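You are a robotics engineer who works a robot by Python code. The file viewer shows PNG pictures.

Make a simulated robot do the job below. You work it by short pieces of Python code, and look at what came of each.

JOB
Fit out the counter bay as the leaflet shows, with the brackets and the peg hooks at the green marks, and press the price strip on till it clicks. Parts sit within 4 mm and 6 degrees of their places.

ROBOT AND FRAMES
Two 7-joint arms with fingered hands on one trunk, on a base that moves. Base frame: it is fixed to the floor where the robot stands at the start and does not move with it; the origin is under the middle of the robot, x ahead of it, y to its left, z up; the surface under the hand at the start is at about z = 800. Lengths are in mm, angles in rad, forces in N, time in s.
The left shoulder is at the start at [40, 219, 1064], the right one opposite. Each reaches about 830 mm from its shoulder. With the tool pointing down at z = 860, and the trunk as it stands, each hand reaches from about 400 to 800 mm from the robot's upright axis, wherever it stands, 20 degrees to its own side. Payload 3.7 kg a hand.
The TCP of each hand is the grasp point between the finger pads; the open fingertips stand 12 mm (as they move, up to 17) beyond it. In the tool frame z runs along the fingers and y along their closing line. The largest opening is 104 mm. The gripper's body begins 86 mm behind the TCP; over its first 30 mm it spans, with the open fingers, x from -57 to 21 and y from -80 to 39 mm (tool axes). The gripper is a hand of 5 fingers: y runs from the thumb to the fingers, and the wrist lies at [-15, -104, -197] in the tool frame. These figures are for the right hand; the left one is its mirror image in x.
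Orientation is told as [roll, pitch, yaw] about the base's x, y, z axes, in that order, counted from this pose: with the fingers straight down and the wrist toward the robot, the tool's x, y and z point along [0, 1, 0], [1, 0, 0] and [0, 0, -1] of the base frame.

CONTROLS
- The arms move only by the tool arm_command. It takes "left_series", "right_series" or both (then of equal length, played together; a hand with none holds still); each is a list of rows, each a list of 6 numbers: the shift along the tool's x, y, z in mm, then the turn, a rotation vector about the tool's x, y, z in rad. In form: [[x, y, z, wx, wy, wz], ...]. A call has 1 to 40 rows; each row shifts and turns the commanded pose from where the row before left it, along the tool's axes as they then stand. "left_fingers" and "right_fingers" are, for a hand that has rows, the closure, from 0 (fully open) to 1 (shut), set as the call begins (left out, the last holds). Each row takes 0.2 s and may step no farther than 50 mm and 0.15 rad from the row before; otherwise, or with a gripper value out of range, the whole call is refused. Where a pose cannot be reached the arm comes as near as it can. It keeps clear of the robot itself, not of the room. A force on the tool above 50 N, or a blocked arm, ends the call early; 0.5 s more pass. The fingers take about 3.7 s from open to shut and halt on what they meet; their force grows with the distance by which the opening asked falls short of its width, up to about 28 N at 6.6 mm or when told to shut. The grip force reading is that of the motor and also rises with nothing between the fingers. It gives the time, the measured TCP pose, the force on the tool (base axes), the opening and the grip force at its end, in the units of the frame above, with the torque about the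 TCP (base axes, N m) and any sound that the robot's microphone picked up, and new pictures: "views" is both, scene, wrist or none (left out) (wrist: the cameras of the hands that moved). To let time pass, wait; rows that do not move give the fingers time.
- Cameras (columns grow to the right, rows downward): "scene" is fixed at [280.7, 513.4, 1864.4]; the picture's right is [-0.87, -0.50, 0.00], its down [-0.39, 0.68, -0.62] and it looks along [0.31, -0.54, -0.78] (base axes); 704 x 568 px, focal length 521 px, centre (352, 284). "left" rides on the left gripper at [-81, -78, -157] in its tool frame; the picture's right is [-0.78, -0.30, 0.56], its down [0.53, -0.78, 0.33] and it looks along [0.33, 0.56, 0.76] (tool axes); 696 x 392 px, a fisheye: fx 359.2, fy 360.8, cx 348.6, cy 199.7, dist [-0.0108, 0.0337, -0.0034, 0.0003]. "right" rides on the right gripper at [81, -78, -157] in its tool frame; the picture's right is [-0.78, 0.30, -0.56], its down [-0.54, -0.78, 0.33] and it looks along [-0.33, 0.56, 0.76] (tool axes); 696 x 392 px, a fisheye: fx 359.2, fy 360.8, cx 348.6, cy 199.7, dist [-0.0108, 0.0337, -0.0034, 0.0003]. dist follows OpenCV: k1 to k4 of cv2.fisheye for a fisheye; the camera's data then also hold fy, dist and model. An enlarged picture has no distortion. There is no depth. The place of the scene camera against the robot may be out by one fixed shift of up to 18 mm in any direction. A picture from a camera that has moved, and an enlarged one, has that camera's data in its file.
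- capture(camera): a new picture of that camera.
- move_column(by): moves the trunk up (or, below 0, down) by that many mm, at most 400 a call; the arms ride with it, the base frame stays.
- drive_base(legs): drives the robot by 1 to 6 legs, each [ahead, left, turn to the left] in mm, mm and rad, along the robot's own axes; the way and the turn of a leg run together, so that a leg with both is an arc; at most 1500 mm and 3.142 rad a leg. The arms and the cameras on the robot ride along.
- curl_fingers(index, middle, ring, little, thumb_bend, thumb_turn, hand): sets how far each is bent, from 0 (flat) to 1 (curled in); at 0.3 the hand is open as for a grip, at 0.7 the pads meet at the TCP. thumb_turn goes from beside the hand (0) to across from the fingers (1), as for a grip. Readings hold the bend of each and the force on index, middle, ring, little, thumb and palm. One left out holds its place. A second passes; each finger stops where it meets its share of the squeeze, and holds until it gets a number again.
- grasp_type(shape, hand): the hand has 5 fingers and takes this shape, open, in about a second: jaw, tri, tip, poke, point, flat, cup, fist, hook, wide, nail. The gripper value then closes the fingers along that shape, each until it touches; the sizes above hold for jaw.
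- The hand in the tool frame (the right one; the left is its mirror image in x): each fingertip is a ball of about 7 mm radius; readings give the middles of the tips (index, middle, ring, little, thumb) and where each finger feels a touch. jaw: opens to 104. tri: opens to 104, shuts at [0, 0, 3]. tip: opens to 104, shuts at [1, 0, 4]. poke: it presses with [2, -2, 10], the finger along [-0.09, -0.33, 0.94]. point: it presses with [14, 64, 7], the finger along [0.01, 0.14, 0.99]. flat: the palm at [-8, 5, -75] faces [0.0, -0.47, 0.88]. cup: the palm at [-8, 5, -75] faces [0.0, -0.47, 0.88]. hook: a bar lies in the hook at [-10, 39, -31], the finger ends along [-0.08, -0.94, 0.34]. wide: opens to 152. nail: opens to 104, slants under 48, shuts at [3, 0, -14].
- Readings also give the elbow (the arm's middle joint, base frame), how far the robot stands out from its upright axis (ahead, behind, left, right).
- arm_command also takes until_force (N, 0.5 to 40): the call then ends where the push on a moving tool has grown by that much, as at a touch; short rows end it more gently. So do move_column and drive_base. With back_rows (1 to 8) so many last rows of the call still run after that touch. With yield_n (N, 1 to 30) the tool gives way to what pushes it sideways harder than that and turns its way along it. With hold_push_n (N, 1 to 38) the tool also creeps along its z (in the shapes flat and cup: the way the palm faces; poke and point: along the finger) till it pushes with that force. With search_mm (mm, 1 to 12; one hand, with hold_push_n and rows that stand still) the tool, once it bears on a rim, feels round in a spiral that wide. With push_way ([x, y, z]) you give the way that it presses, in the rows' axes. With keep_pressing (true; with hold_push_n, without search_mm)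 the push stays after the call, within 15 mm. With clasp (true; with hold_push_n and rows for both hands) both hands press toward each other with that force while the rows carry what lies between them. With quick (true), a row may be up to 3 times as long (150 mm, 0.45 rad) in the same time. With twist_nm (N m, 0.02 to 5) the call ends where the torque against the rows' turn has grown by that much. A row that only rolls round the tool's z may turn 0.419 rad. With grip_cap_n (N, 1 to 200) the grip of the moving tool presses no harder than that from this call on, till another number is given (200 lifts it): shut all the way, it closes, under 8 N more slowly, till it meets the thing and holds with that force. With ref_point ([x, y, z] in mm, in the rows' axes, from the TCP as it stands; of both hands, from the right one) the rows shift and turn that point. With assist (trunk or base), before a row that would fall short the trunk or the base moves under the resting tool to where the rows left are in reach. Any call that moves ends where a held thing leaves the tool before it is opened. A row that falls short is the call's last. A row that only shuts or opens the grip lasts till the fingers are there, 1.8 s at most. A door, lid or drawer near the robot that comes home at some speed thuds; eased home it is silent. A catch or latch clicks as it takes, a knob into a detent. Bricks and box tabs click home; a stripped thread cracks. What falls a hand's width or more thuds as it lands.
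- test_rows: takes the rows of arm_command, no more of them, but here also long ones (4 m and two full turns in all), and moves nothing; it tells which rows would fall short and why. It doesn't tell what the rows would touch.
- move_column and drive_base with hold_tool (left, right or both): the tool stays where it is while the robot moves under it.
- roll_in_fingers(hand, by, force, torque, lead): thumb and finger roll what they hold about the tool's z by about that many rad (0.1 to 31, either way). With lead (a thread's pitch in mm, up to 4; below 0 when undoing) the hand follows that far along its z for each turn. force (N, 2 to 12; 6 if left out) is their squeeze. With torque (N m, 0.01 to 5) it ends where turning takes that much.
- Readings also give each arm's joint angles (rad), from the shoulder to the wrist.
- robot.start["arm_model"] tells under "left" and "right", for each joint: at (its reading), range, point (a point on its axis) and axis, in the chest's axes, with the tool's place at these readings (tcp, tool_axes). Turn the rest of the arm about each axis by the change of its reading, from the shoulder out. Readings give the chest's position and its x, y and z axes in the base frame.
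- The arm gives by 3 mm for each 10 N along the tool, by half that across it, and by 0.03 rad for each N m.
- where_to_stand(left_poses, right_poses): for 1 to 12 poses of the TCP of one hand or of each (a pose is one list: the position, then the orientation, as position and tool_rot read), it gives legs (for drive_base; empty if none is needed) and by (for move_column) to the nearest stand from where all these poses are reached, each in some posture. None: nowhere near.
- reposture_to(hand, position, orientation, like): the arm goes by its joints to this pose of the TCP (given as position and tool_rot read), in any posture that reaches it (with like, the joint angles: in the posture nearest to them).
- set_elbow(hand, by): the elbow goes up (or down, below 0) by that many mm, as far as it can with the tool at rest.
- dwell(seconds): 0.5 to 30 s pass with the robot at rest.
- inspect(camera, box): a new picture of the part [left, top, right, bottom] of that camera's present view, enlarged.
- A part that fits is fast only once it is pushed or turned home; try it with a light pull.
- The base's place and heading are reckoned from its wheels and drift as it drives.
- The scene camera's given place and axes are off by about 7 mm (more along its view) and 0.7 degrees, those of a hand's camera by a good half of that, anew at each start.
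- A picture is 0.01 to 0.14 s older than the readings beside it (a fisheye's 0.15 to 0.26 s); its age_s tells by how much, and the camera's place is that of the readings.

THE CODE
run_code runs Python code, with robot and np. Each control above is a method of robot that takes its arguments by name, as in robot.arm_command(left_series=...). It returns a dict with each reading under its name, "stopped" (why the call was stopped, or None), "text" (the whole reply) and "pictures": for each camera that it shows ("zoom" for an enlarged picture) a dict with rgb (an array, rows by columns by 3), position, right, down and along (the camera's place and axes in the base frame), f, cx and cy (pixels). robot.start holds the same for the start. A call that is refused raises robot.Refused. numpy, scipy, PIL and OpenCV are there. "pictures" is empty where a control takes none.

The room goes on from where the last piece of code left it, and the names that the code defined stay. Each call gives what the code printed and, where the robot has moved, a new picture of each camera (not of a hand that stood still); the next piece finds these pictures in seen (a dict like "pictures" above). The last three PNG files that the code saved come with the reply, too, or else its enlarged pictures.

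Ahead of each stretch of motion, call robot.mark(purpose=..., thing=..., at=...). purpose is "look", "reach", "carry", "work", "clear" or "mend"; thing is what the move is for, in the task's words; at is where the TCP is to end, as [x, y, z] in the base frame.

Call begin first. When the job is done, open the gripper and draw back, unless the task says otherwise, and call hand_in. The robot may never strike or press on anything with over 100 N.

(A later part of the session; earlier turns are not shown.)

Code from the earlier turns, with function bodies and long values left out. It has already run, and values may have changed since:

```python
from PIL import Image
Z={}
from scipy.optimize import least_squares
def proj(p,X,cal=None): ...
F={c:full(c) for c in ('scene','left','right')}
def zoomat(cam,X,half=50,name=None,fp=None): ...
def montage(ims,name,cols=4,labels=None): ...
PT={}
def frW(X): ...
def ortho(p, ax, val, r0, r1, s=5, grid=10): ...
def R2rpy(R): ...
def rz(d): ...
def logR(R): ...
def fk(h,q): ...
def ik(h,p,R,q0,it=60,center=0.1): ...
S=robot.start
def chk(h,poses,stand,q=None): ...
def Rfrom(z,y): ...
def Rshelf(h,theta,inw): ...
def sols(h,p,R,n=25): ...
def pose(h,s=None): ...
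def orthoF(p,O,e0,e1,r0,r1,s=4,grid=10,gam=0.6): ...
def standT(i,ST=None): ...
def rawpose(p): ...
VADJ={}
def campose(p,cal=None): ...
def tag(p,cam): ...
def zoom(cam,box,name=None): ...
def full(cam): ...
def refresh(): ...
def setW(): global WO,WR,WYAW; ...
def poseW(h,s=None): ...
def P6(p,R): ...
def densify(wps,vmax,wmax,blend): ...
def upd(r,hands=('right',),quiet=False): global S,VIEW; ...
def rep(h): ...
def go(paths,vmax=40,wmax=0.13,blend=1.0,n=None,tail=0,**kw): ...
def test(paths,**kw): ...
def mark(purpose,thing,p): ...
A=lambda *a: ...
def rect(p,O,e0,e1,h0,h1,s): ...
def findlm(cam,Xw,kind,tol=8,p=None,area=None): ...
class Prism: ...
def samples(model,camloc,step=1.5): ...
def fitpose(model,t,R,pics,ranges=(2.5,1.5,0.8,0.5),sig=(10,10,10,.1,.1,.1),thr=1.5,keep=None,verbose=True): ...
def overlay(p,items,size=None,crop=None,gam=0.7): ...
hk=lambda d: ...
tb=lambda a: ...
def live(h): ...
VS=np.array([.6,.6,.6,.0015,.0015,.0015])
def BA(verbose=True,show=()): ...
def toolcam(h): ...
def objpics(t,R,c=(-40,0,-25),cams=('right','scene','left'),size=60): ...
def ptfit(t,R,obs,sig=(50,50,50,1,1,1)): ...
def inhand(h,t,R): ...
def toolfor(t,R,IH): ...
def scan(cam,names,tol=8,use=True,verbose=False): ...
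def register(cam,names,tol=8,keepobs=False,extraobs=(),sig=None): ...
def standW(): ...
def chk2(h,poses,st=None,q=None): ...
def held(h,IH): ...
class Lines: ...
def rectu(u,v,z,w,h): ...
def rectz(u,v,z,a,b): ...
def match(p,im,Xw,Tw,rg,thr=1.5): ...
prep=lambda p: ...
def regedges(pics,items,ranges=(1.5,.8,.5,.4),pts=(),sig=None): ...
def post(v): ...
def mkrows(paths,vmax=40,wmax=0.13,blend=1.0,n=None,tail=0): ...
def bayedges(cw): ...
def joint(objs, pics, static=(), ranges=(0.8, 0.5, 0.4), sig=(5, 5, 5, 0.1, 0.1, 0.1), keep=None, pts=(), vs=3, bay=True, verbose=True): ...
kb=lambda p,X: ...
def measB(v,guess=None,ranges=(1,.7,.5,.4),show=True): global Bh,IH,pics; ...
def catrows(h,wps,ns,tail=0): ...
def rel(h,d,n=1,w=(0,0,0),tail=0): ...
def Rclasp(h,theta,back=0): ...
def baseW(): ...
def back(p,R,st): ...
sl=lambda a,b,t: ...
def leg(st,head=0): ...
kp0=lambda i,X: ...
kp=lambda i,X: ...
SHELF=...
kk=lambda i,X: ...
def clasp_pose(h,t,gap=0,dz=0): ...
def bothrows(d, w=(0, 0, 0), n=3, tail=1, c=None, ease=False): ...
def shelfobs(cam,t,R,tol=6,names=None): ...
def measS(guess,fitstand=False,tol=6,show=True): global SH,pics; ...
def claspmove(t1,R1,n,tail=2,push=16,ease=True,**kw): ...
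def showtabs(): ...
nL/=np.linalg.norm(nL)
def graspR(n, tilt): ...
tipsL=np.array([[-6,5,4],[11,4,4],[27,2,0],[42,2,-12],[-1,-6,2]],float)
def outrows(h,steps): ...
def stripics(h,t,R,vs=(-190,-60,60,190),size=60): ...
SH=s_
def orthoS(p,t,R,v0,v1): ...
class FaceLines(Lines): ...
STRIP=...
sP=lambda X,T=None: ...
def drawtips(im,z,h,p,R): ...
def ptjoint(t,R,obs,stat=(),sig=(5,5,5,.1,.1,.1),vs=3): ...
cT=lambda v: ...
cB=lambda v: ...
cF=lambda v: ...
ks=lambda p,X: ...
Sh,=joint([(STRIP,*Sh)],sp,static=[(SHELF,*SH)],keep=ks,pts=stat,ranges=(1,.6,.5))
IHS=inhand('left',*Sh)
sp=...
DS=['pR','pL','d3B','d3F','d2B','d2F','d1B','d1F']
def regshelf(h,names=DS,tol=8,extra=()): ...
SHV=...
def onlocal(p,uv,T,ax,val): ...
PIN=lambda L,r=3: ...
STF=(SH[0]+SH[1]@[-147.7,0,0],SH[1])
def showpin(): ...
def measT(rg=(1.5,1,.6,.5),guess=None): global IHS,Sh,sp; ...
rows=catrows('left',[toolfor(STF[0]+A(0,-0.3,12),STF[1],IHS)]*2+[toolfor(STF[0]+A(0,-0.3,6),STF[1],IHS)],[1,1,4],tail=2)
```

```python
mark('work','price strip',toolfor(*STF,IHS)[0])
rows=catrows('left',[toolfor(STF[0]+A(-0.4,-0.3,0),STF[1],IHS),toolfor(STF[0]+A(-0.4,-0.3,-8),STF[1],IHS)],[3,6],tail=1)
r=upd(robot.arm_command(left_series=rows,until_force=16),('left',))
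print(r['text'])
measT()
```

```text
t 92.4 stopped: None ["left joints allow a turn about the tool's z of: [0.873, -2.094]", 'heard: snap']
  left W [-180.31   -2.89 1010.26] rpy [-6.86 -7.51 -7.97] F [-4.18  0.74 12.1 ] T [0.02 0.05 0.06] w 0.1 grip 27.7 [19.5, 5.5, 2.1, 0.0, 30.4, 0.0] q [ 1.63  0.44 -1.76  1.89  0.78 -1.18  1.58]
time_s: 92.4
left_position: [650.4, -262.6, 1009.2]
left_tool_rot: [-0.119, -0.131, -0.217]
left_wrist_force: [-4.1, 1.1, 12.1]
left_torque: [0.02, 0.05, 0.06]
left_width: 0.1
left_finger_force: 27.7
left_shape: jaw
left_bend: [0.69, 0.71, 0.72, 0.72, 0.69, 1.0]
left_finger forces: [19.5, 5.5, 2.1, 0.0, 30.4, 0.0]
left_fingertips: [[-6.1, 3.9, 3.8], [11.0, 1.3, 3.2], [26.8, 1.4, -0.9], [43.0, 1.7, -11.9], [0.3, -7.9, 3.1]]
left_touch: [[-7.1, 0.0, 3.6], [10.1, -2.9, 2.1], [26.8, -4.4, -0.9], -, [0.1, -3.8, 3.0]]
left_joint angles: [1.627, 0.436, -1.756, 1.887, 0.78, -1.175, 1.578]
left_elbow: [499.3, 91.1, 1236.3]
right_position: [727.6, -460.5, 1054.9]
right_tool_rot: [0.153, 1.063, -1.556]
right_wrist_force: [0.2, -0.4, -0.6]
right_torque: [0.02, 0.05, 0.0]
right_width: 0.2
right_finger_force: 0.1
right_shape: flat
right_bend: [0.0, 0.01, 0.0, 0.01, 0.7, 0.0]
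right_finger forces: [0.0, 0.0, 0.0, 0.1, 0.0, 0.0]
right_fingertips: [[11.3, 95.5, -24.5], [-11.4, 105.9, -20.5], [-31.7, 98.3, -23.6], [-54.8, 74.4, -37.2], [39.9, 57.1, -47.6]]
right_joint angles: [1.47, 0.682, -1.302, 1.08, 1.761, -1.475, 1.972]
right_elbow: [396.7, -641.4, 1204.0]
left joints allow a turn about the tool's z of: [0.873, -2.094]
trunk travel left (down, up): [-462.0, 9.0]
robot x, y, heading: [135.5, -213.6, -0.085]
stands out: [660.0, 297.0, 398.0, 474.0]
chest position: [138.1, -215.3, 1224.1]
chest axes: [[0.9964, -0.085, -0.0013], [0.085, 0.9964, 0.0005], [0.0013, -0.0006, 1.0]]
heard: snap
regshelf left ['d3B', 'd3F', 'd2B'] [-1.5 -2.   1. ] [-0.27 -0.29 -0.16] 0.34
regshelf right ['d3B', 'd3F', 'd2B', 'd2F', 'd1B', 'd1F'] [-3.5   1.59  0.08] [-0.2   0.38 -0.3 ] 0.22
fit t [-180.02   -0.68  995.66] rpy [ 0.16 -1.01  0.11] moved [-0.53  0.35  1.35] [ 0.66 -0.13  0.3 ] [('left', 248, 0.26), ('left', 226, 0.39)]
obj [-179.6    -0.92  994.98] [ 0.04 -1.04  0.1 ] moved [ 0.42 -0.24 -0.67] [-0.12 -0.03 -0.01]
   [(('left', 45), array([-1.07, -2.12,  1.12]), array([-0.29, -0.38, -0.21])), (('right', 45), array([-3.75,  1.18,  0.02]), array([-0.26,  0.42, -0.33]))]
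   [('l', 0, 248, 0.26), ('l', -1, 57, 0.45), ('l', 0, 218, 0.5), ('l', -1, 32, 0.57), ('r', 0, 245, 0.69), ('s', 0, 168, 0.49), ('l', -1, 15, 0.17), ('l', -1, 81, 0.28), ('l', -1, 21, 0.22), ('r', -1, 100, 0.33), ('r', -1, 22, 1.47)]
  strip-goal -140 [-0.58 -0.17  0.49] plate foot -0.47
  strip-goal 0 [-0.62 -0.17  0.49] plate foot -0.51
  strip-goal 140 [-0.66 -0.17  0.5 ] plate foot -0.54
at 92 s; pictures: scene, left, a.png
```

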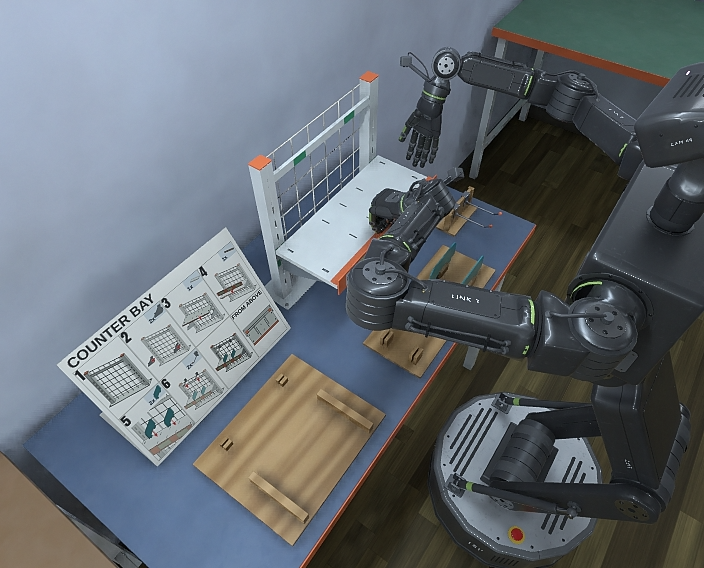

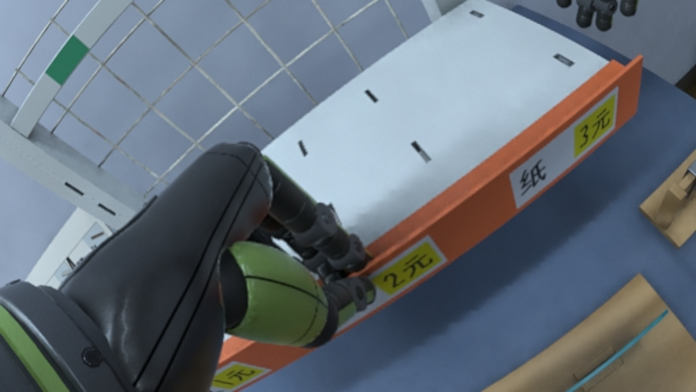

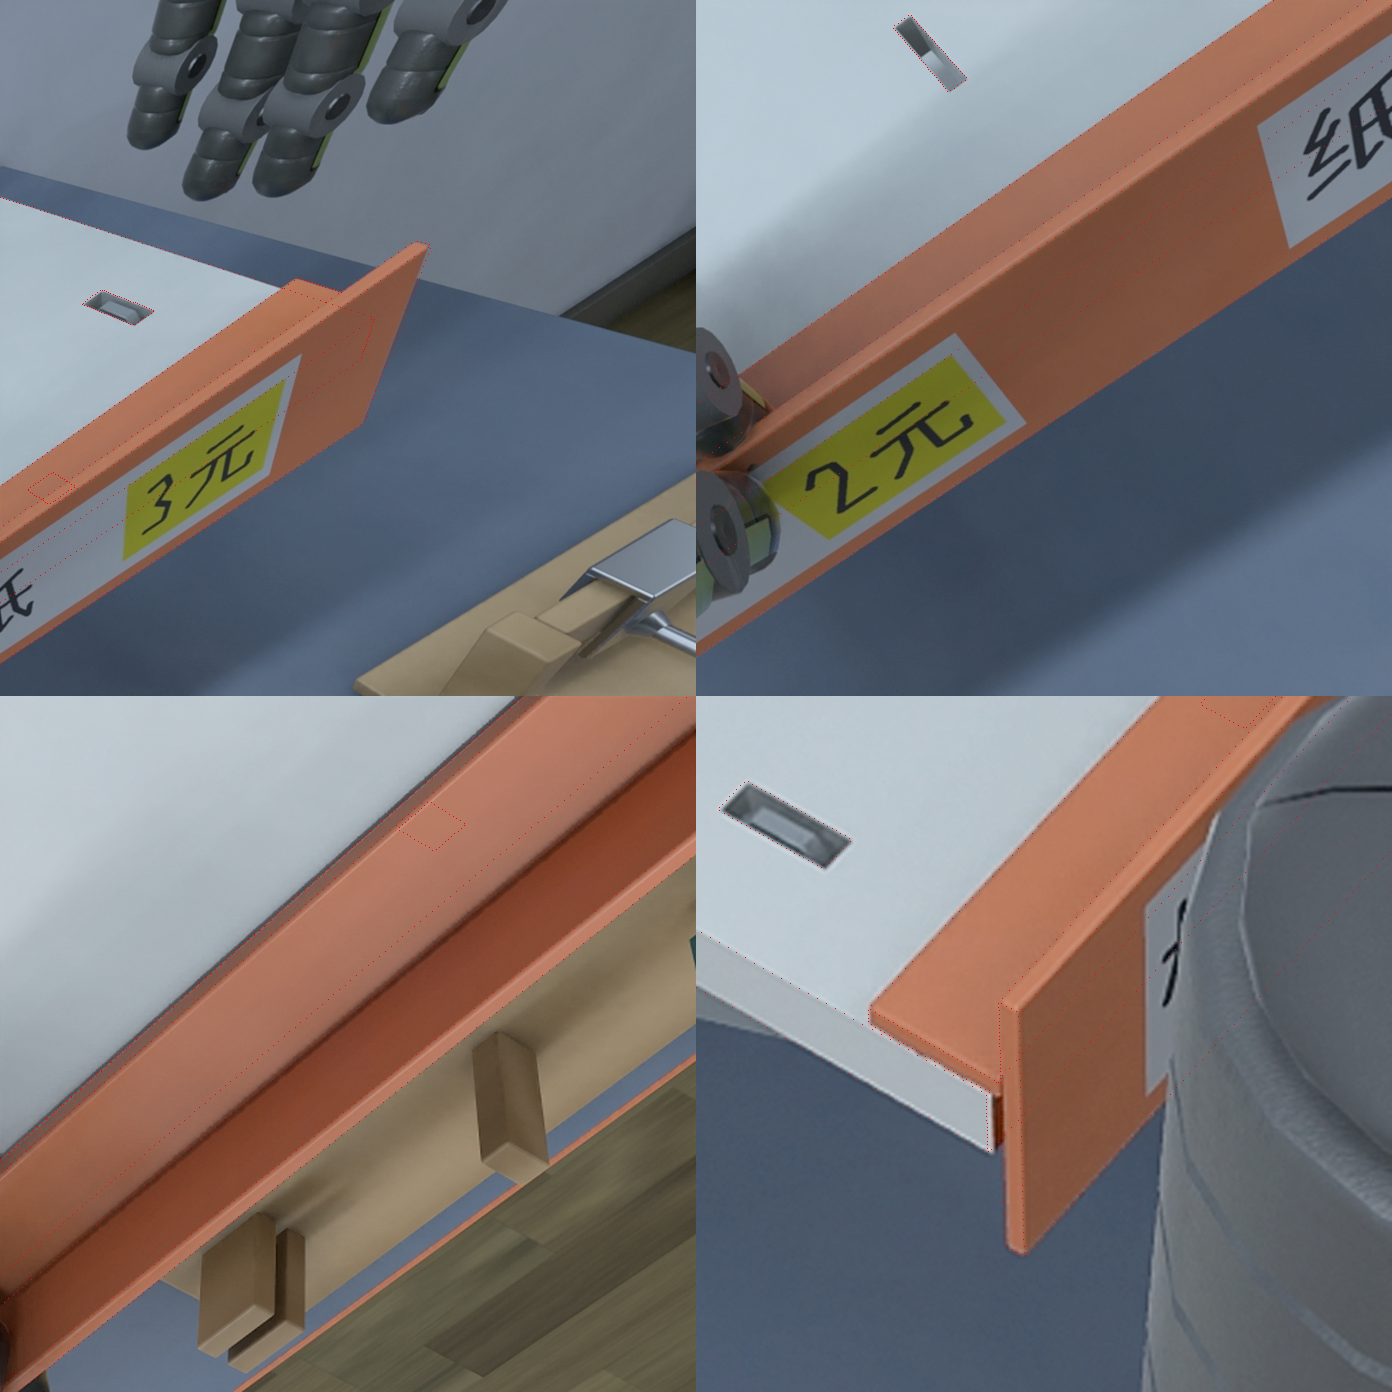

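```python
r=upd(robot.arm_command(left_series=rel('left',(-0.3,0,10),4,tail=3)),('left',))
print(S['left_mean force'])
measT()
```

```text
t 93.9 stopped: None ["left joints allow a turn about the tool's z of: [0.873, -2.094]"]
  left W [-180.28   -3.19 1011.46] rpy [-6.63 -7.1  -7.97] F [-0.99 -0.19 -4.2 ] T [ 0.01 -0.03  0.  ] w 0.1 grip 27.8 [17.4, 5.2, 2.3, 0.1, 25.3, 0.1] q [ 1.63  0.44 -1.75  1.9   0.79 -1.19  1.57]
[-0.29, -0.32, -3.91]
regshelf left ['d3B', 'd3F', 'd2B'] [-1.97 -1.24  0.48] [-0.12 -0.44 -0.37] 0.47
regshelf right ['d3B', 'd3F', 'd2B', 'd2F', 'd1B', 'd1F'] [-3.41  2.56  0.  ] [-0.01  0.18 -0.43] 0.6
fit t [-179.91   -0.62  995.78] rpy [ 0.01 -0.93  0.04] moved [ 0.18 -0.04 -0.46] [-0.14 -0.14 -0.13] [('left', 247, 0.29), ('left', 226, 0.35)]
obj [-179.2    -0.59  995.23] [ 0.04 -0.98 -0.06] moved [ 0.71  0.02 -0.55] [ 0.03 -0.05 -0.11]
   [(('left', 46), array([-1.61, -1.48,  0.91]), array([-0.14, -0.54, -0.29])), (('right', 46), array([-3.41,  2.68, -0.59]), array([ 0.04,  0.21, -0.42]))]
   [('l', 0, 248, 0.34), ('l', -1, 58, 0.45), ('l', 0, 218, 0.37), ('l', -1, 32, 0.73), ('r', 0, 248, 0.79), ('s', 0, 166, 0.8), ('l', -1, 15, 0.48), ('l', -1, 81, 0.43), ('l', -1, 21, 0.16), ('r', -1, 97, 0.42), ('r', -1, 23, 1.41)]
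  strip-goal -140 [-0.61  0.12  0.73] plate foot -0.51
  strip-goal 0 [-0.23  0.12  0.72] plate foot -0.14
  strip-goal 140 [0.14 0.12 0.72] plate foot 0.23
at 94 s; pictures: scene, a.png
```

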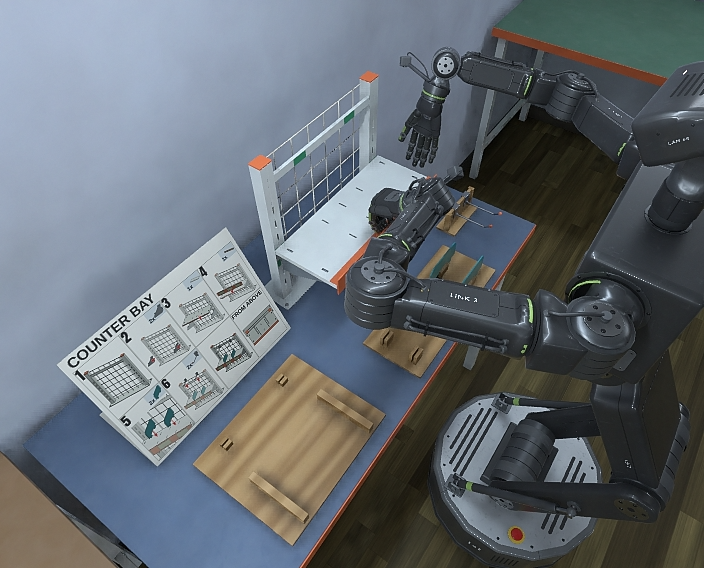

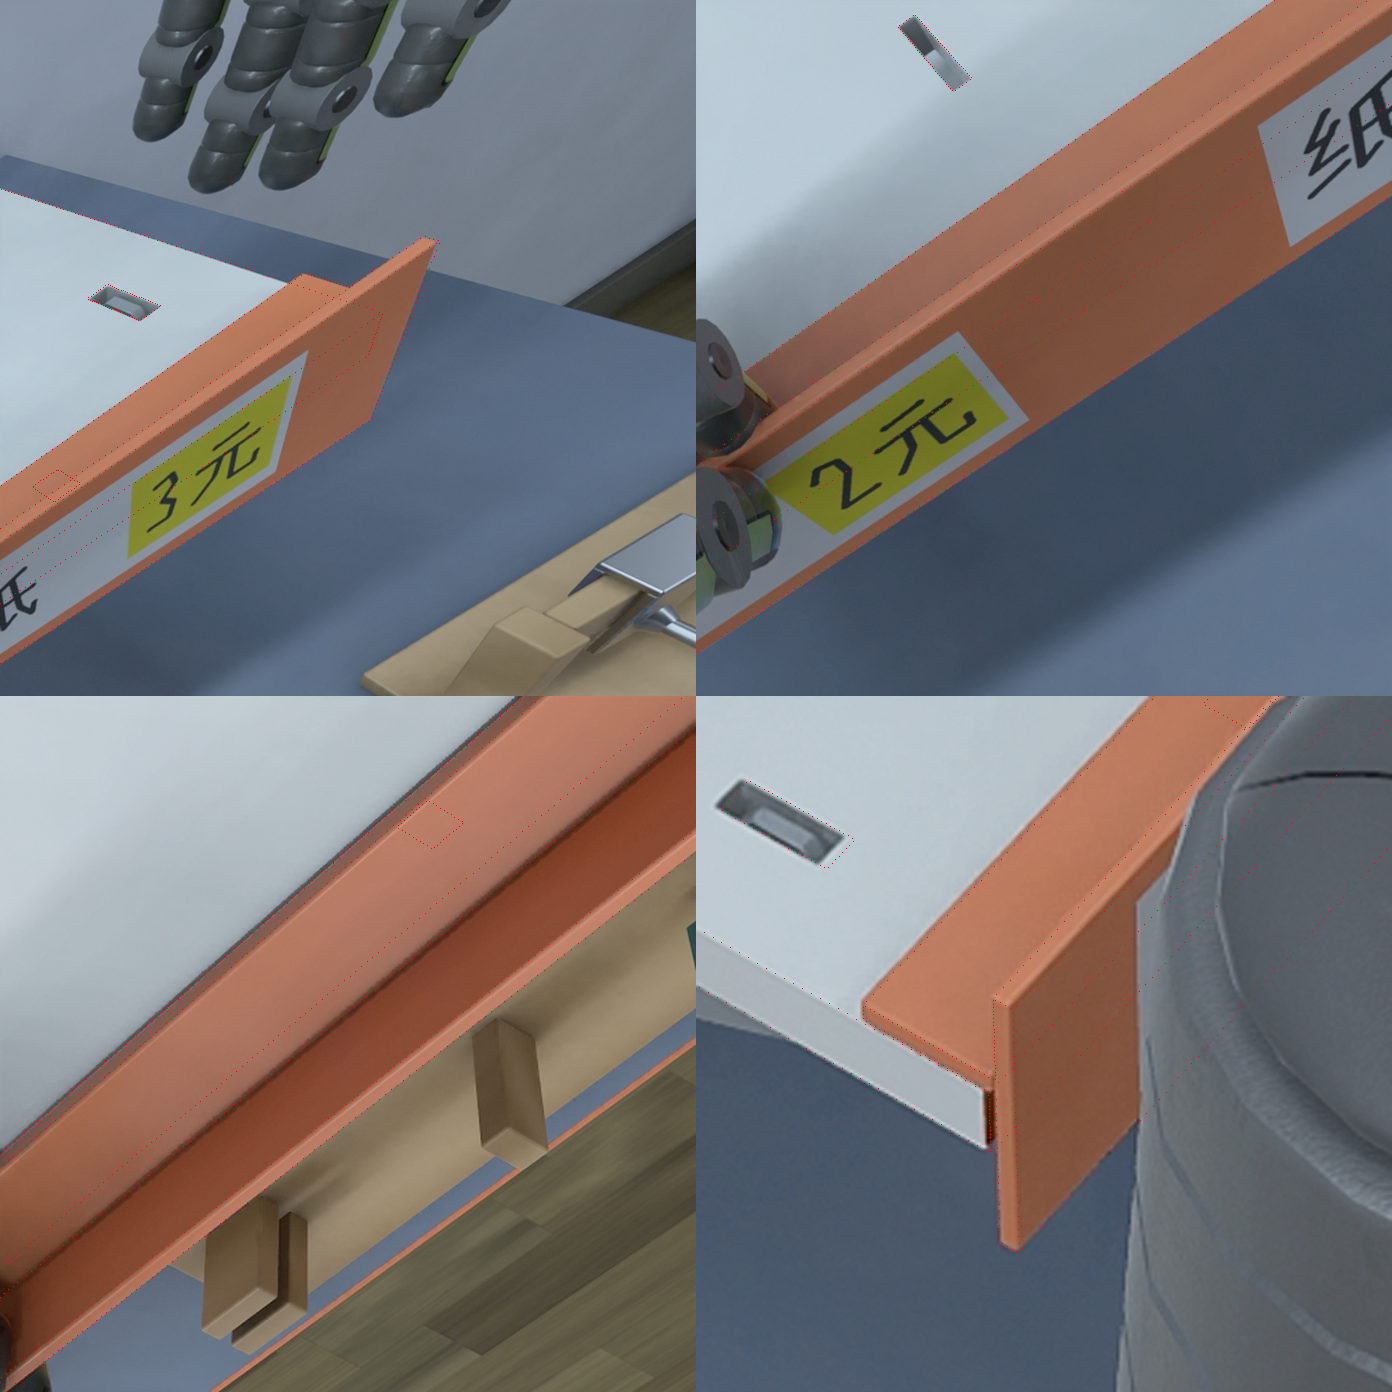

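```python
mark('clear','price strip',poseW('left')[0])
r=upd(robot.arm_command(left_series=rel('left',(0,0,-1.2),1,tail=3),left_fingers=0.72),('left',))
refresh()
tab=lambda a:[(a-10,0),(a-10,-9.5),(a-8.3,-11.6),(a+8.3,-11.6),(a+10,-9.5),(a+10,0)]
DIV=[Prism([(-67.2,0)]+tab(-40)+tab(40)+[(67.2,0),(67.2,39.5),(54.8,54),(-54.8,54),(-67.2,39.5)],1,-1.5,1.5)]
regshelf('left')
zl=zoomat('left',frW([-285,-100,850]),70)
pd=[Z['rd2'],Z['rd1'],Z['dv'],Z['lhk']]
D2=fitpose(DIV,A(-285,-99.6,821.5),rz(90),pd,ranges=(1.5,1,.7,.5));D1=fitpose(DIV,A(-365,-99.6,821.5),rz(90),pd,ranges=(1.5,1,.7,.5))
montage([overlay(p,[(DIV,*D1),(DIV,*D2)]) for p in pd[:3]+[zl]],'a.png',2)
Image.fromarray(ortho(zl,2,875.5,(-30,-170),(-300,-270),9,5)).save('b.png')
```

```text
t 95.2 stopped: None ["left joints allow a turn about the tool's z of: [0.873, -2.094]"]
  left W [-180.32   -2.79 1011.96] rpy [-6.63 -7.1  -8.08] F [-0.03  0.3  -0.4 ] T [0.01 0.03 0.01] w 30.9 grip 0.1 [0.1, 0.1, 0.0, 0.0, 0.1, 0.0] q [ 1.63  0.44 -1.75  1.89  0.79 -1.18  1.57]
regshelf left ['d3B', 'd3F', 'd2B'] [-1.83 -1.77 -1.35] [-0.32 -0.34 -0.27] 0.32
fit t [-284.99 -100.16  821.72] rpy [ 0.11  0.04 89.98] moved [ 0.01 -0.56  0.22] [-0.04  0.11 -0.02] [('right', 255, 0.25), ('right', 126, 0.23), ('scene', 234, 0.24), ('left', 266, 0.25)]
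fit t [-365.13  -99.98  822.03] rpy [ 0.03  0.07 89.99] moved [-0.13 -0.38  0.53] [-0.07  0.03 -0.01] [('right', 157, 0.25), ('right', 265, 0.25), ('scene', 243, 0.25), ('left', 267, 0.25)]
at 95 s; pictures: scene, left, a.png, b.png
```

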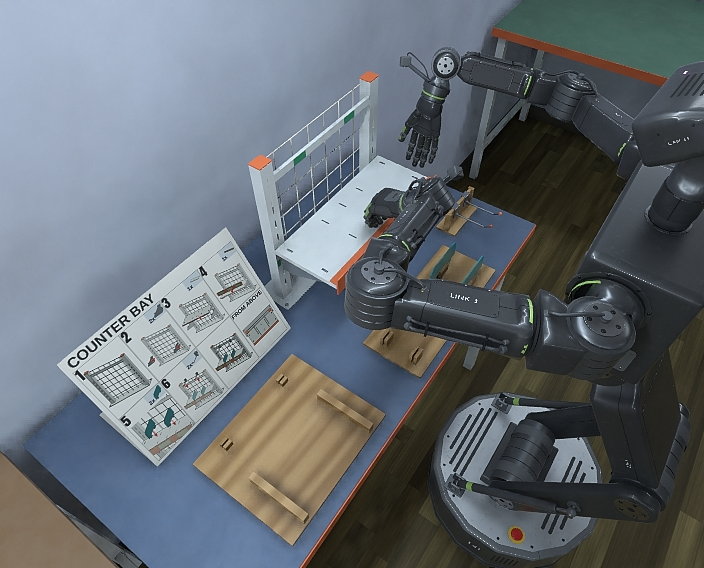

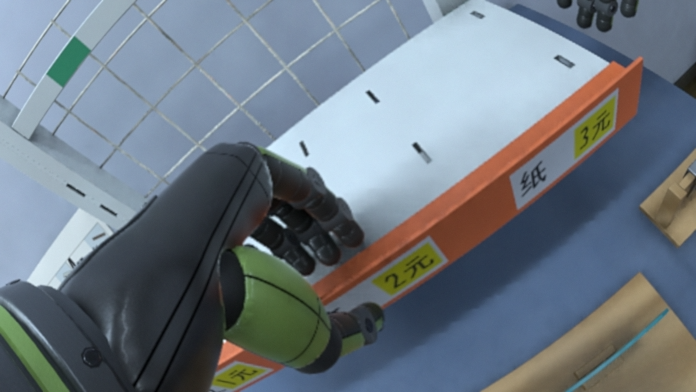

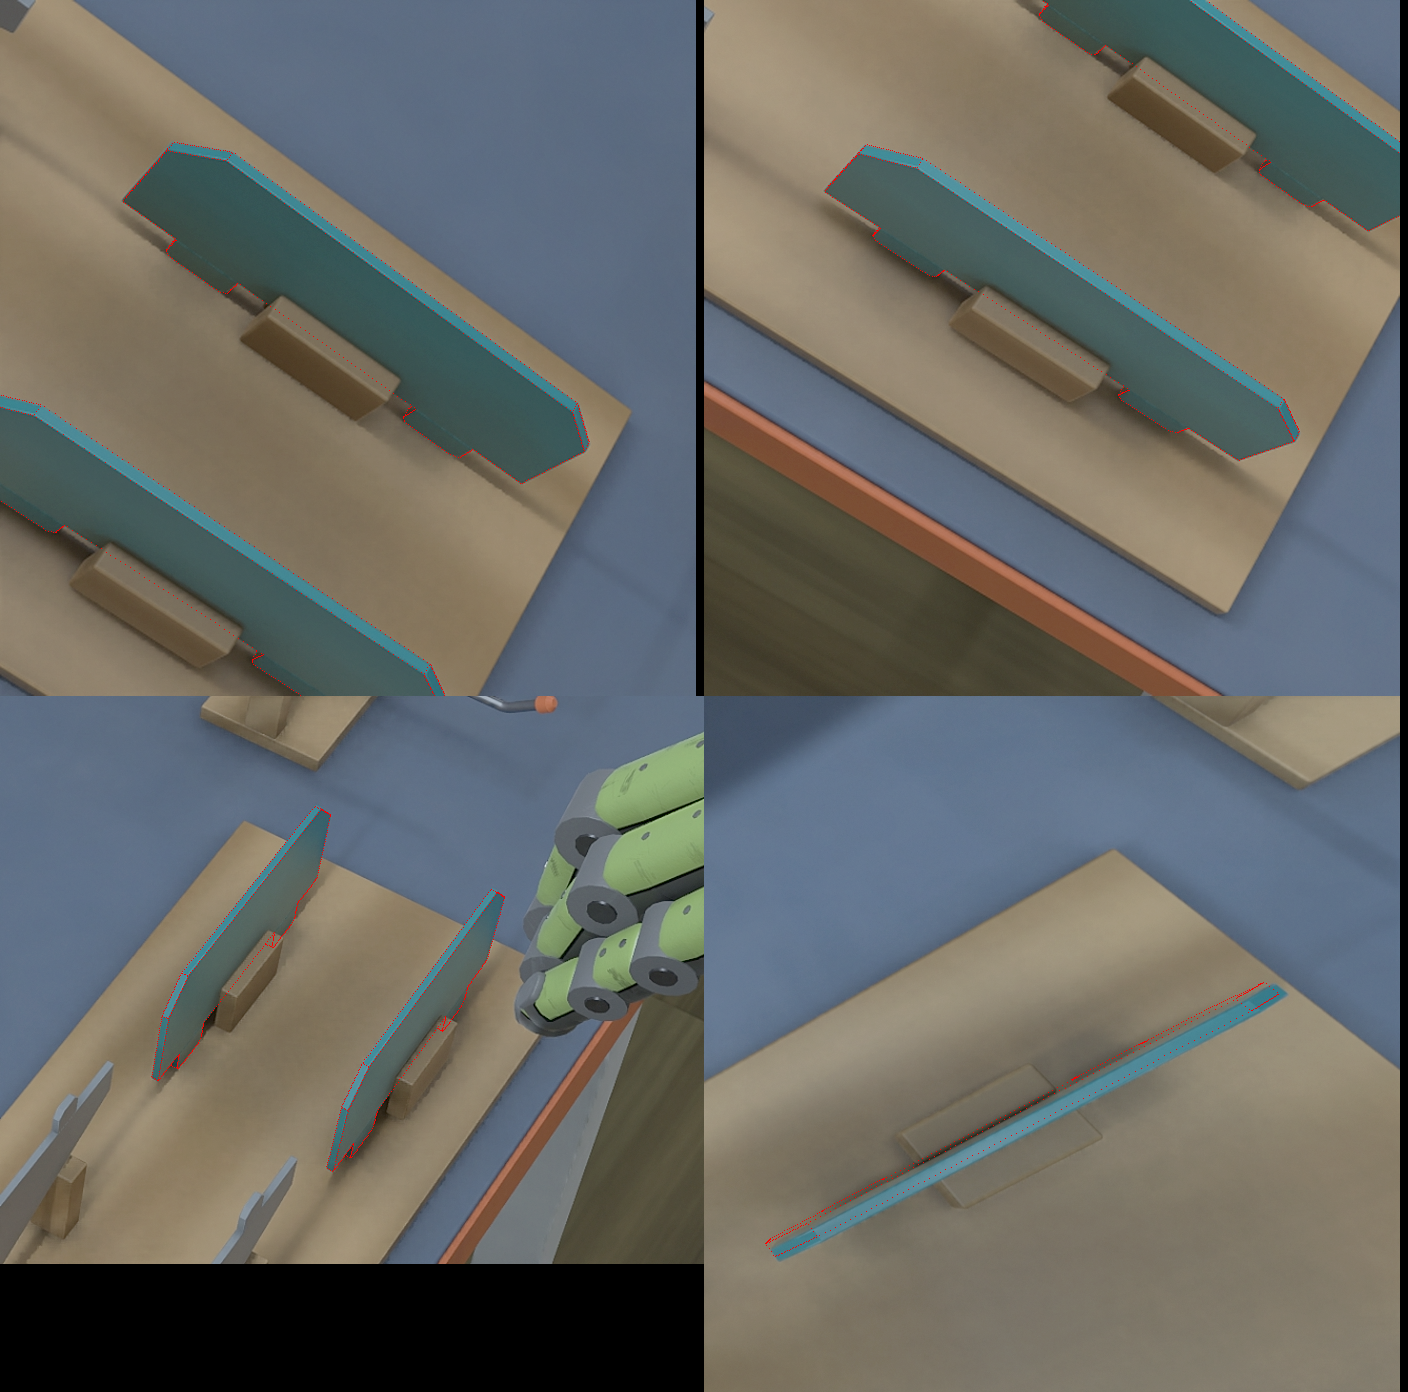

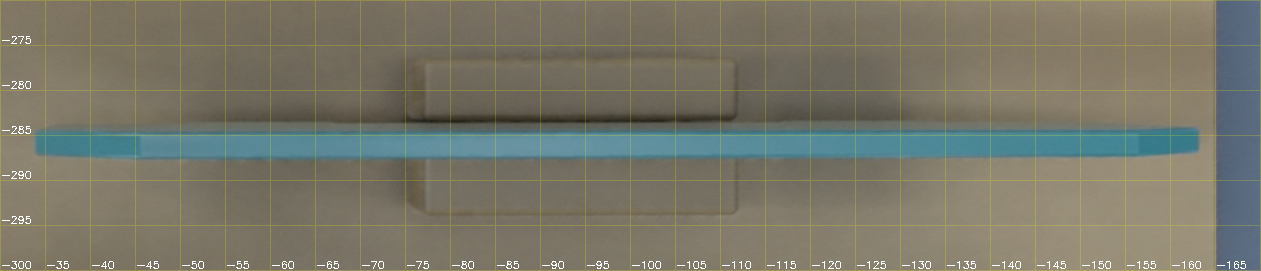

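```python
D2=(D2[0],D2[1]@rz(180))
Rg=rz(90)@graspR(nL,20);pgd=A(4,0.6,37);IHD=(-pgd@Rg,Rg.T)
GD=toolfor(*D2,IHD);print(GD[0],np.degrees(R2rpy(GD[1])))
def divgoal(v,dz=0): return SH[0]+SH[1]@[-49.8,v,dz],SH[1]
p,R=toolcam('left')
pathL=[(p+A(0,0,42),R),(A(-265,-45,1035),sl(R,GD[1],.5)),(GD[0]+A(0,0,80),GD[1]),(GD[0]+A(0,0,10),GD[1])]
pl_=toolfor(*divgoal(70,20),IHD)
carry=[(GD[0]+A(0,0,60),GD[1]),(A(-285,-50,1040),sl(GD[1],pl_[1],.3)),(A(-230,20,1095),sl(GD[1],pl_[1],.65)),(pl_[0]+A(-15,0,35),pl_[1]),pl_]
chk2('left',pathL+[GD]+carry+[toolfor(*divgoal(70),IHD)]);print('cam',pl_[0]+pl_[1]@[-81,-78,-157])
test({'left':pathL+[GD]+carry},blend=0,vmax=50,wmax=.2)
```

```text
[-284.33 -104.13  858.72] [-19.06  -9.84  -5.72]
[-179.   -1. 1055.] [ 1.61  0.45 -1.58  1.89  0.86 -1.3   1.46] err 0.0 0.000 margin 0.62 elbow [-356.  342. 1235.] wrist [-301.   54. 1235.]
[-265.  -45. 1035.] [ 1.51  0.37 -1.58  2.14  0.69 -1.46  1.76] err 0.0 0.000 margin 0.37 elbow [-348.  319. 1205.] wrist [-389.   28. 1206.]
[-284. -104.  939.] [ 1.07  0.24 -1.55  2.01  0.24 -1.44  1.74] err 0.0 0.000 margin 0.50 elbow [-376.  278. 1074.] wrist [-410.  -13. 1100.]
[-284. -104.  869.] [ 0.77  0.24 -1.45  1.89  0.02 -1.31  1.58] err 0.0 0.000 margin 0.62 elbow [-431.  279. 1002.] wrist [-410.  -13. 1030.]
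[-284. -104.  859.] [ 0.65  0.22 -1.34  1.87 -0.05 -1.29  1.47] err 0.0 0.000 margin 0.62 elbow [-458.  274.  977.] wrist [-410.  -13. 1020.]
[-284. -104.  919.] [ 0.7   0.19 -1.25  1.98  0.04 -1.45  1.39] err 0.0 0.000 margin 0.53 elbow [-444.  264.  987.] wrist [-410.  -13. 1080.]
[-285.  -50. 1040.] [ 0.48 -0.24 -0.87  2.14 -0.53 -2.01  1.02] err 0.4 0.002 margin 0.00 elbow [-501.  132.  961.] wrist [-439.  -25. 1200.]
[-230.   20. 1095.] [ 0.59 -0.4  -0.61  1.92 -1.03 -2.01  0.97] err 31.7 0.102 margin 0.00 elbow [-478.   89.  995.] wrist [-364.  -28. 1239.]
[ -93.   70. 1088.] [ 1.05 -0.4  -0.33  1.08 -0.93 -2.01  1.59] err 18.2 0.030 margin 0.00 elbow [-392.   93. 1096.] wrist [-179.  -44. 1244.]
[ -78.   70. 1053.] [ 1.05 -0.38 -0.42  0.99 -0.78 -2.    1.73] err 0.0 0.000 margin 0.01 elbow [-390.   99. 1094.] wrist [-171.  -56. 1212.]
[ -78.   70. 1033.] [ 1.02 -0.36 -0.46  0.98 -0.74 -1.98  1.77] err 0.0 0.000 margin 0.02 elbow [-392.  104. 1085.] wrist [-170.  -56. 1192.]
cam [ -64.71  -39.13 1211.58]
every row is in reach
left fingertips at the last pose, as now bent (base frame): [[769.0, -180.0, 1052.0], [753.0, -177.0, 1046.0], [736.0, -173.0, 1045.0], [719.0, -169.0, 1051.0], [755.0, -223.0, 1044.0]]
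at 95 s; pictures: scene
```

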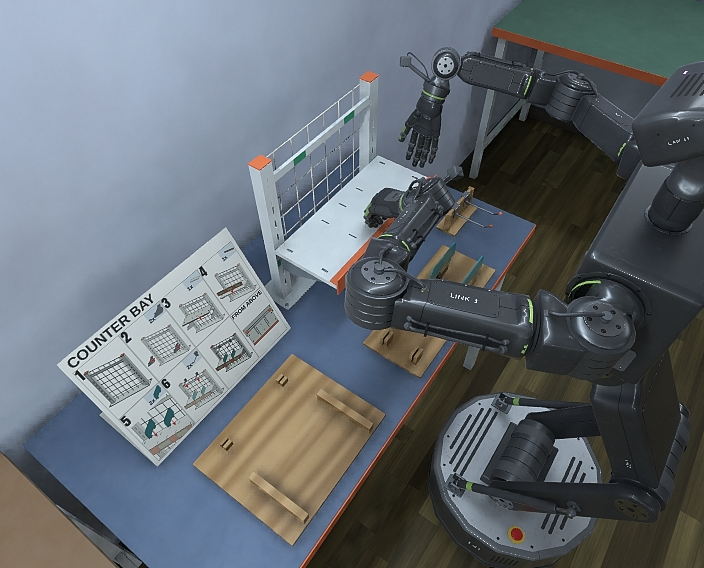

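```python
D2b=(D2[0],D2[1]@rz(180))
for t in(-12,):
    Rg=rz(-90)@graspR(nL,t);pgd=A(-4,-0.6,34);IHDb=(-pgd@Rg,Rg.T)
    GDb=toolfor(*D2b,IHDb);plb=toolfor(*divgoal(70,20),IHDb)
    print(t,GDb[0],np.degrees(R2rpy(GDb[1])),tipsL@Rg.T+pgd)
    pathLb=[(p+A(0,0,42),R),(A(-265,-45,1035),sl(R,GDb[1],.5)),(GDb[0]+A(0,0,80),GDb[1]),(GDb[0]+A(0,0,10),GDb[1])]
    carryb=[(GDb[0]+A(0,0,60),GDb[1]),(A(-290,-50,1040),sl(GDb[1],plb[1],.3)),(A(-230,20,1095),sl(GDb[1],plb[1],.65)),(plb[0]+A(-15,0,35),plb[1]),plb]
    chk2('left',pathLb+[GDb]+carryb+[toolfor(*divgoal(70),IHDb)])
    test({'left':pathLb+[GDb]+carryb},blend=0,vmax=50,wmax=.2)
c,Rc=standW()
for q,mg,e,w in sols('left',(pl_[0]-c)@Rc,Rc.T@pl_[1],10): print(q,mg,e)
```

```text
-12 [-284.33 -104.13  855.72] [ 12.91  -5.32 -10.12] [[-9.83 -5.12 29.25]
 [ 6.71 -6.69 32.95]
 [21.66 -6.61 40.22]
 [33.65 -7.3  55.21]
 [-3.51  5.17 31.27]]
[-179.   -1. 1055.] [ 1.61  0.45 -1.58  1.89  0.86 -1.3   1.46] err 0.0 0.000 margin 0.62 elbow [-356.  342. 1235.] wrist [-301.   54. 1235.]
[-265.  -45. 1035.] [ 1.73  0.19 -1.73  2.02  0.91 -1.54  1.73] err 0.0 0.000 margin 0.47 elbow [-339.  263. 1272.] wrist [-389.  -21. 1220.]
[-284. -104.  936.] [ 1.5  -0.13 -1.85  1.73  0.75 -1.65  1.71] err 0.0 0.000 margin 0.28 elbow [-340.  163. 1196.] wrist [-410. -112. 1121.]
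[-284. -104.  866.] [ 1.2  -0.1  -1.8   1.62  0.45 -1.67  1.59] err 0.0 0.000 margin 0.31 elbow [-361.  173. 1105.] wrist [-410. -112. 1051.]
[-284. -104.  856.] [ 1.09 -0.08 -1.73  1.61  0.34 -1.69  1.49] err 0.0 0.000 margin 0.32 elbow [-375.  178. 1075.] wrist [-410. -112. 1041.]
[-284. -104.  916.] [ 1.29 -0.09 -1.73  1.7   0.54 -1.75  1.56] err 0.0 0.000 margin 0.26 elbow [-351.  174. 1133.] wrist [-410. -112. 1101.]
[-290.  -50. 1040.] [ 1.66  0.26 -1.64  2.13  0.84 -1.45  1.24] err 0.0 0.000 margin 0.39 elbow [-340.  285. 1249.] wrist [-406.   -0. 1225.]
[-230.   20. 1095.] [ 1.64  0.66 -1.46  1.99  1.33 -0.99  0.17] err 0.0 0.000 margin 0.52 elbow [-387.  402. 1244.] wrist [-304.  123. 1280.]
[-101.   69. 1085.] [ 1.45  0.43 -1.14  1.09  1.86 -1.33 -1.21] err 0.0 0.000 margin 0.67 elbow [-355.  338. 1195.] wrist [-111.  194. 1270.]
[ -86.   69. 1050.] [ 1.36  0.37 -1.06  0.99  1.78 -1.35 -1.29] err 0.0 0.000 margin 0.66 elbow [-353.  321. 1172.] wrist [ -96.  194. 1235.]
[ -86.   69. 1030.] [ 1.31  0.36 -1.02  0.99  1.73 -1.34 -1.31] err 0.0 0.000 margin 0.66 elbow [-355.  319. 1157.] wrist [ -95.  194. 1215.]
every row is in reach
left fingertips at the last pose, as now bent (base frame): [[739.0, -221.0, 1044.0], [755.0, -224.0, 1048.0], [770.0, -229.0, 1056.0], [781.0, -232.0, 1071.0], [756.0, -179.0, 1043.0]]
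[ 1.05 -0.37 -0.43  0.99 -0.77 -2.    1.73] 0.002213618104515369 [ 302.47   98.39 -129.43]
[ 1.79 -0.11 -2.05  0.99 -1.84  1.77 -0.57] 0.2333210750272674 [347.15 168.78  60.44]
at 95 s; pictures: scene
```

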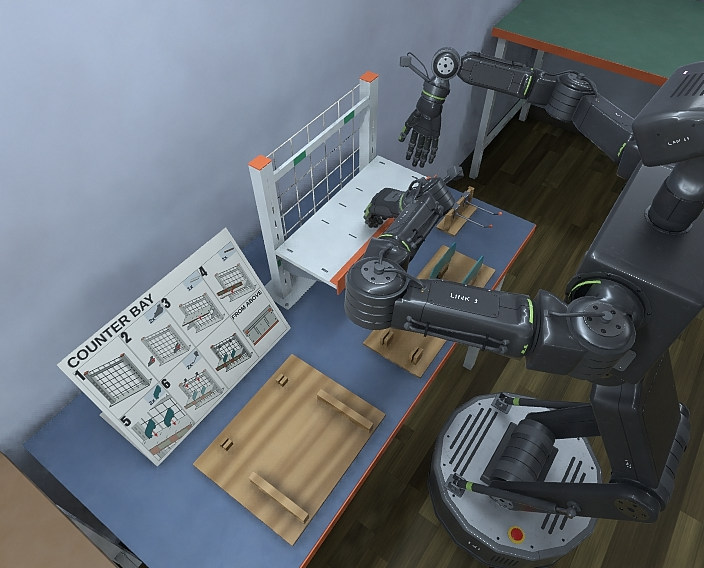

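```python
D2=D2b
Rg=rz(-90)@graspR(nL,-16);pgd=A(-3,-0.6,32.5);IHD0=(-pgd@Rg,Rg.T)
GD=toolfor(*D2,IHD0);GD1=toolfor(*D1,IHD0)
p,R=toolcam('left')
pathL=[(p+A(0,0,45),R),(A(-265,-45,1040),sl(R,GD[1],.5)),(GD[0]+A(0,0,90),GD[1]),(GD[0]+A(0,0,12),GD[1])]
test({'left':pathL[:2]+[(GD1[0]+A(0,0,90),GD1[1]),GD1]});chk2('left',[GD1,toolfor(*divgoal(-70),IHD0)])
mark('reach','divider',GD[0])
r=go({'left':pathL},vmax=32,blend=0.7,tail=1)
refresh()
def divpics(h,T,size=45): return objpics(*T,c=(-40,0,20),cams=(h,),size=size)+objpics(*T,c=(40,0,20),cams=(h,),size=size)
pd=divpics('left',D2)[:1]+divpics('left',D1)
montage([overlay(z,[(DIV,*D1),(DIV,*D2)]) for z in pd],'a.png',2)
```

```text
every row is in reach
left fingertips at the last pose, as now bent (base frame): [[478.0, -359.0, 848.0], [481.0, -343.0, 852.0], [485.0, -329.0, 861.0], [489.0, -319.0, 877.0], [436.0, -342.0, 847.0]]
[-365. -103.  855.] [ 1.18 -0.21 -1.93  1.73  0.51 -1.86  1.76] err 0.0 0.000 margin 0.15 elbow [-371.  138. 1101.] wrist [-490. -123. 1038.]
[ -84.  -71. 1028.] [ 1.44  0.11 -1.31  0.87  1.82 -1.07 -1.21] err 0.0 0.000 margin 0.51 elbow [-335.  237. 1188.] wrist [-107.   54. 1212.]
t 98.2 stopped: None ["left joints allow a turn about the tool's z of: [2.618, -0.698]"]
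  left W [-285.19 -102.65  862.34] rpy [ 16.63  -4.7  -10.78] F [-0.01  0.1   0.5 ] T [-0.    0.01 -0.01] w 30.4 grip 0.0 [0.0, 0.1, 0.0, 0.0, 0.1, 0.0] q [ 1.17 -0.12 -1.79  1.59  0.44 -1.72  1.51]
   err [-0.86  0.48 -3.88] [-0.19 -0.05 -0.33]
at 98 s; pictures: scene, left, a.png
```

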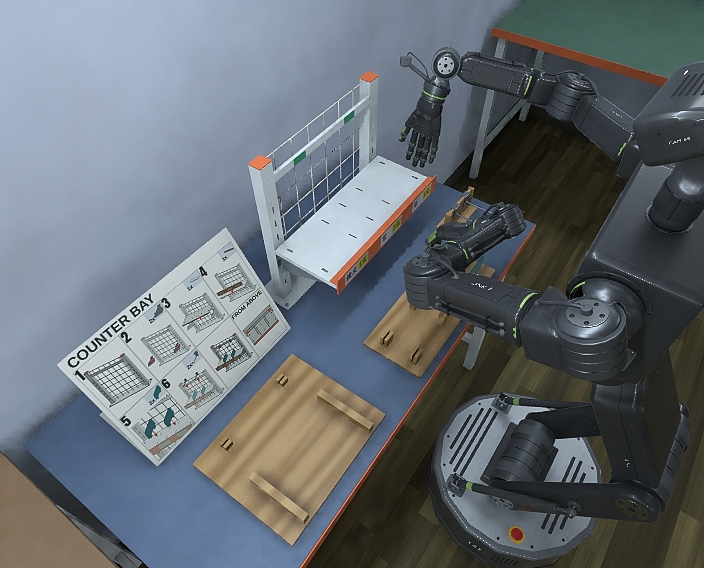

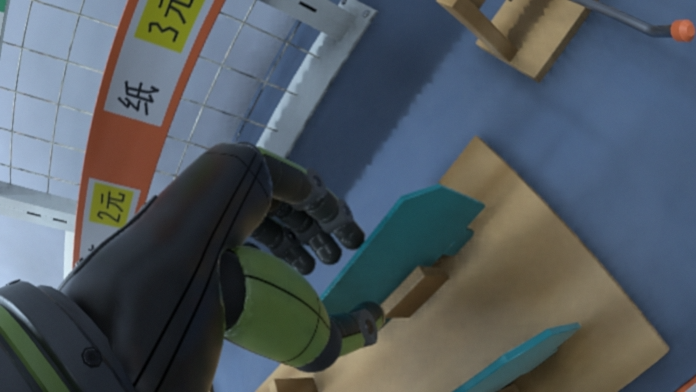

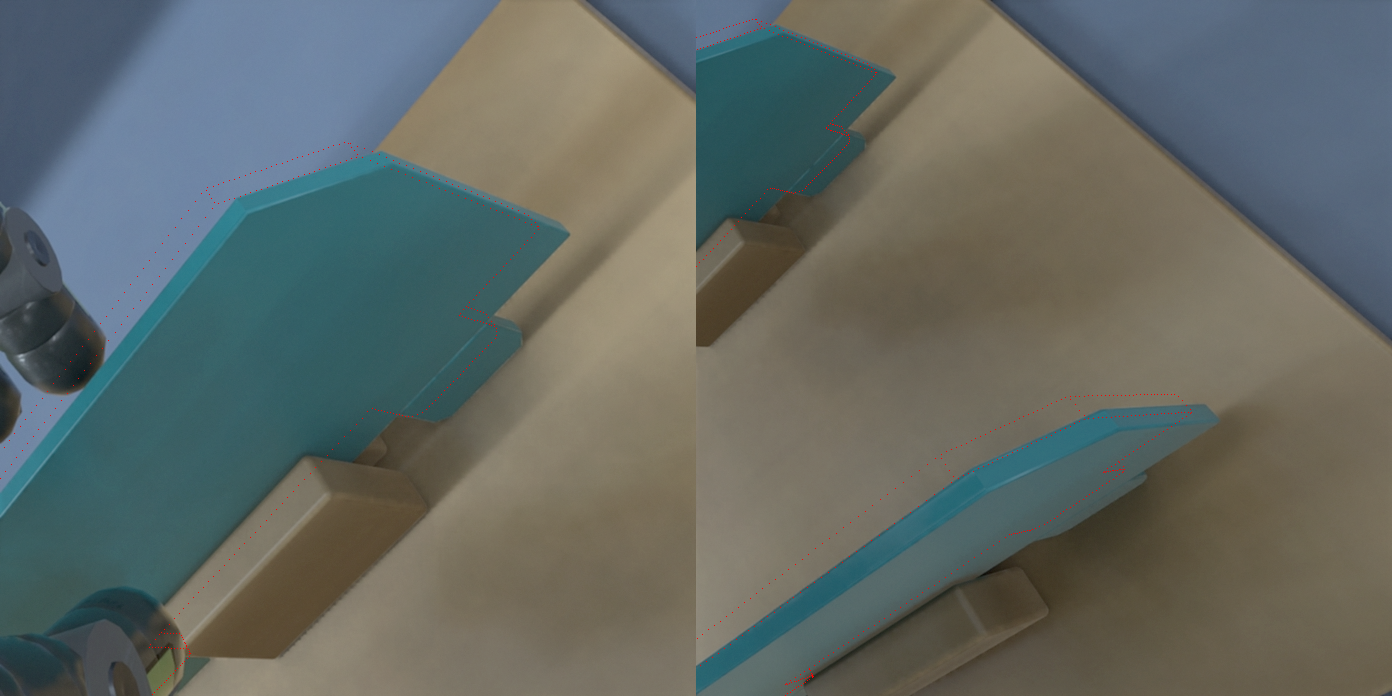

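```python
lp=lambda T,X:frW(T[0]+T[1]@np.array(X,float))
def regpts(pts,vs=6):
    p=pts[0][1];key=(p['cam'],p['view'])
    def res(x):
        VADJ[key]=x;return np.concatenate([(proj(p,X)-np.array(uv))/1. for X,p,uv in pts]+[x/(VS*[vs,vs,vs,2,2,2])])
    s=least_squares(res,np.zeros(6),x_scale=VS);res(s.x);print('regpts',s.x[:3],np.degrees(s.x[3:]),s.fun[:-6].round(1))
pts=[(lp(D2,(-54.8,1.5,54)),pd[0],A(246,213)),(lp(D2,(-67.2,1.5,39.5)),pd[0],A(389,163)),(lp(D2,(-67.2,1.5,0)),pd[0],A(570,234)),(lp(D1,(-54.8,1.5,54)),pd[1],A(419,428)),(lp(D1,(-67.2,1.5,39.5)),pd[1],A(521,422)),(PT['jig_BR'],F['left'],A(478,136)),(PT['jig_FR'],F['left'],A(669,349))]
regpts(pts)
STF=(Sh[0]-A(0,0,.5),SH[1])
zs=zoomat('left',lp(STF,(-3,-100,0)),70)
joint([],pd[:2]+[zs],static=[(DIV,*D1),(DIV,*D2),(STRIP[1:],*STF)],pts=pts,bay=False,vs=6,ranges=(1,.6,.5))
p,R=toolcam('left');print(p-GD[0],np.degrees(logR(R@GD[1].T)))
montage([overlay(z,[(DIV,*D1),(DIV,*D2),(STRIP,*STF)]) for z in pd[:2]+[zs]],'a.png',2)
```

```text
regpts [-16.24  10.56  10.52] [4.68 4.59 2.08] [ 16.4  -6.1  13.3  -8.5  -3.2   0.7 -23.2  43.7  -4.6 -26.1 -11.5   3.9  18.2 -22.2]
   [(('left', 48), array([-16.6 ,  10.49,  10.4 ]), array([4.73, 4.7 , 2.17]))]
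   [('l', -1, 84, 2.06), ('l', -1, 28, 1.26), ('l', -1, 76, 1.5), ('l', -1, 9, 0.52)]
[11.76  2.87  4.03] [-3.07  1.82 -6.44]
at 98 s; pictures: a.png
```

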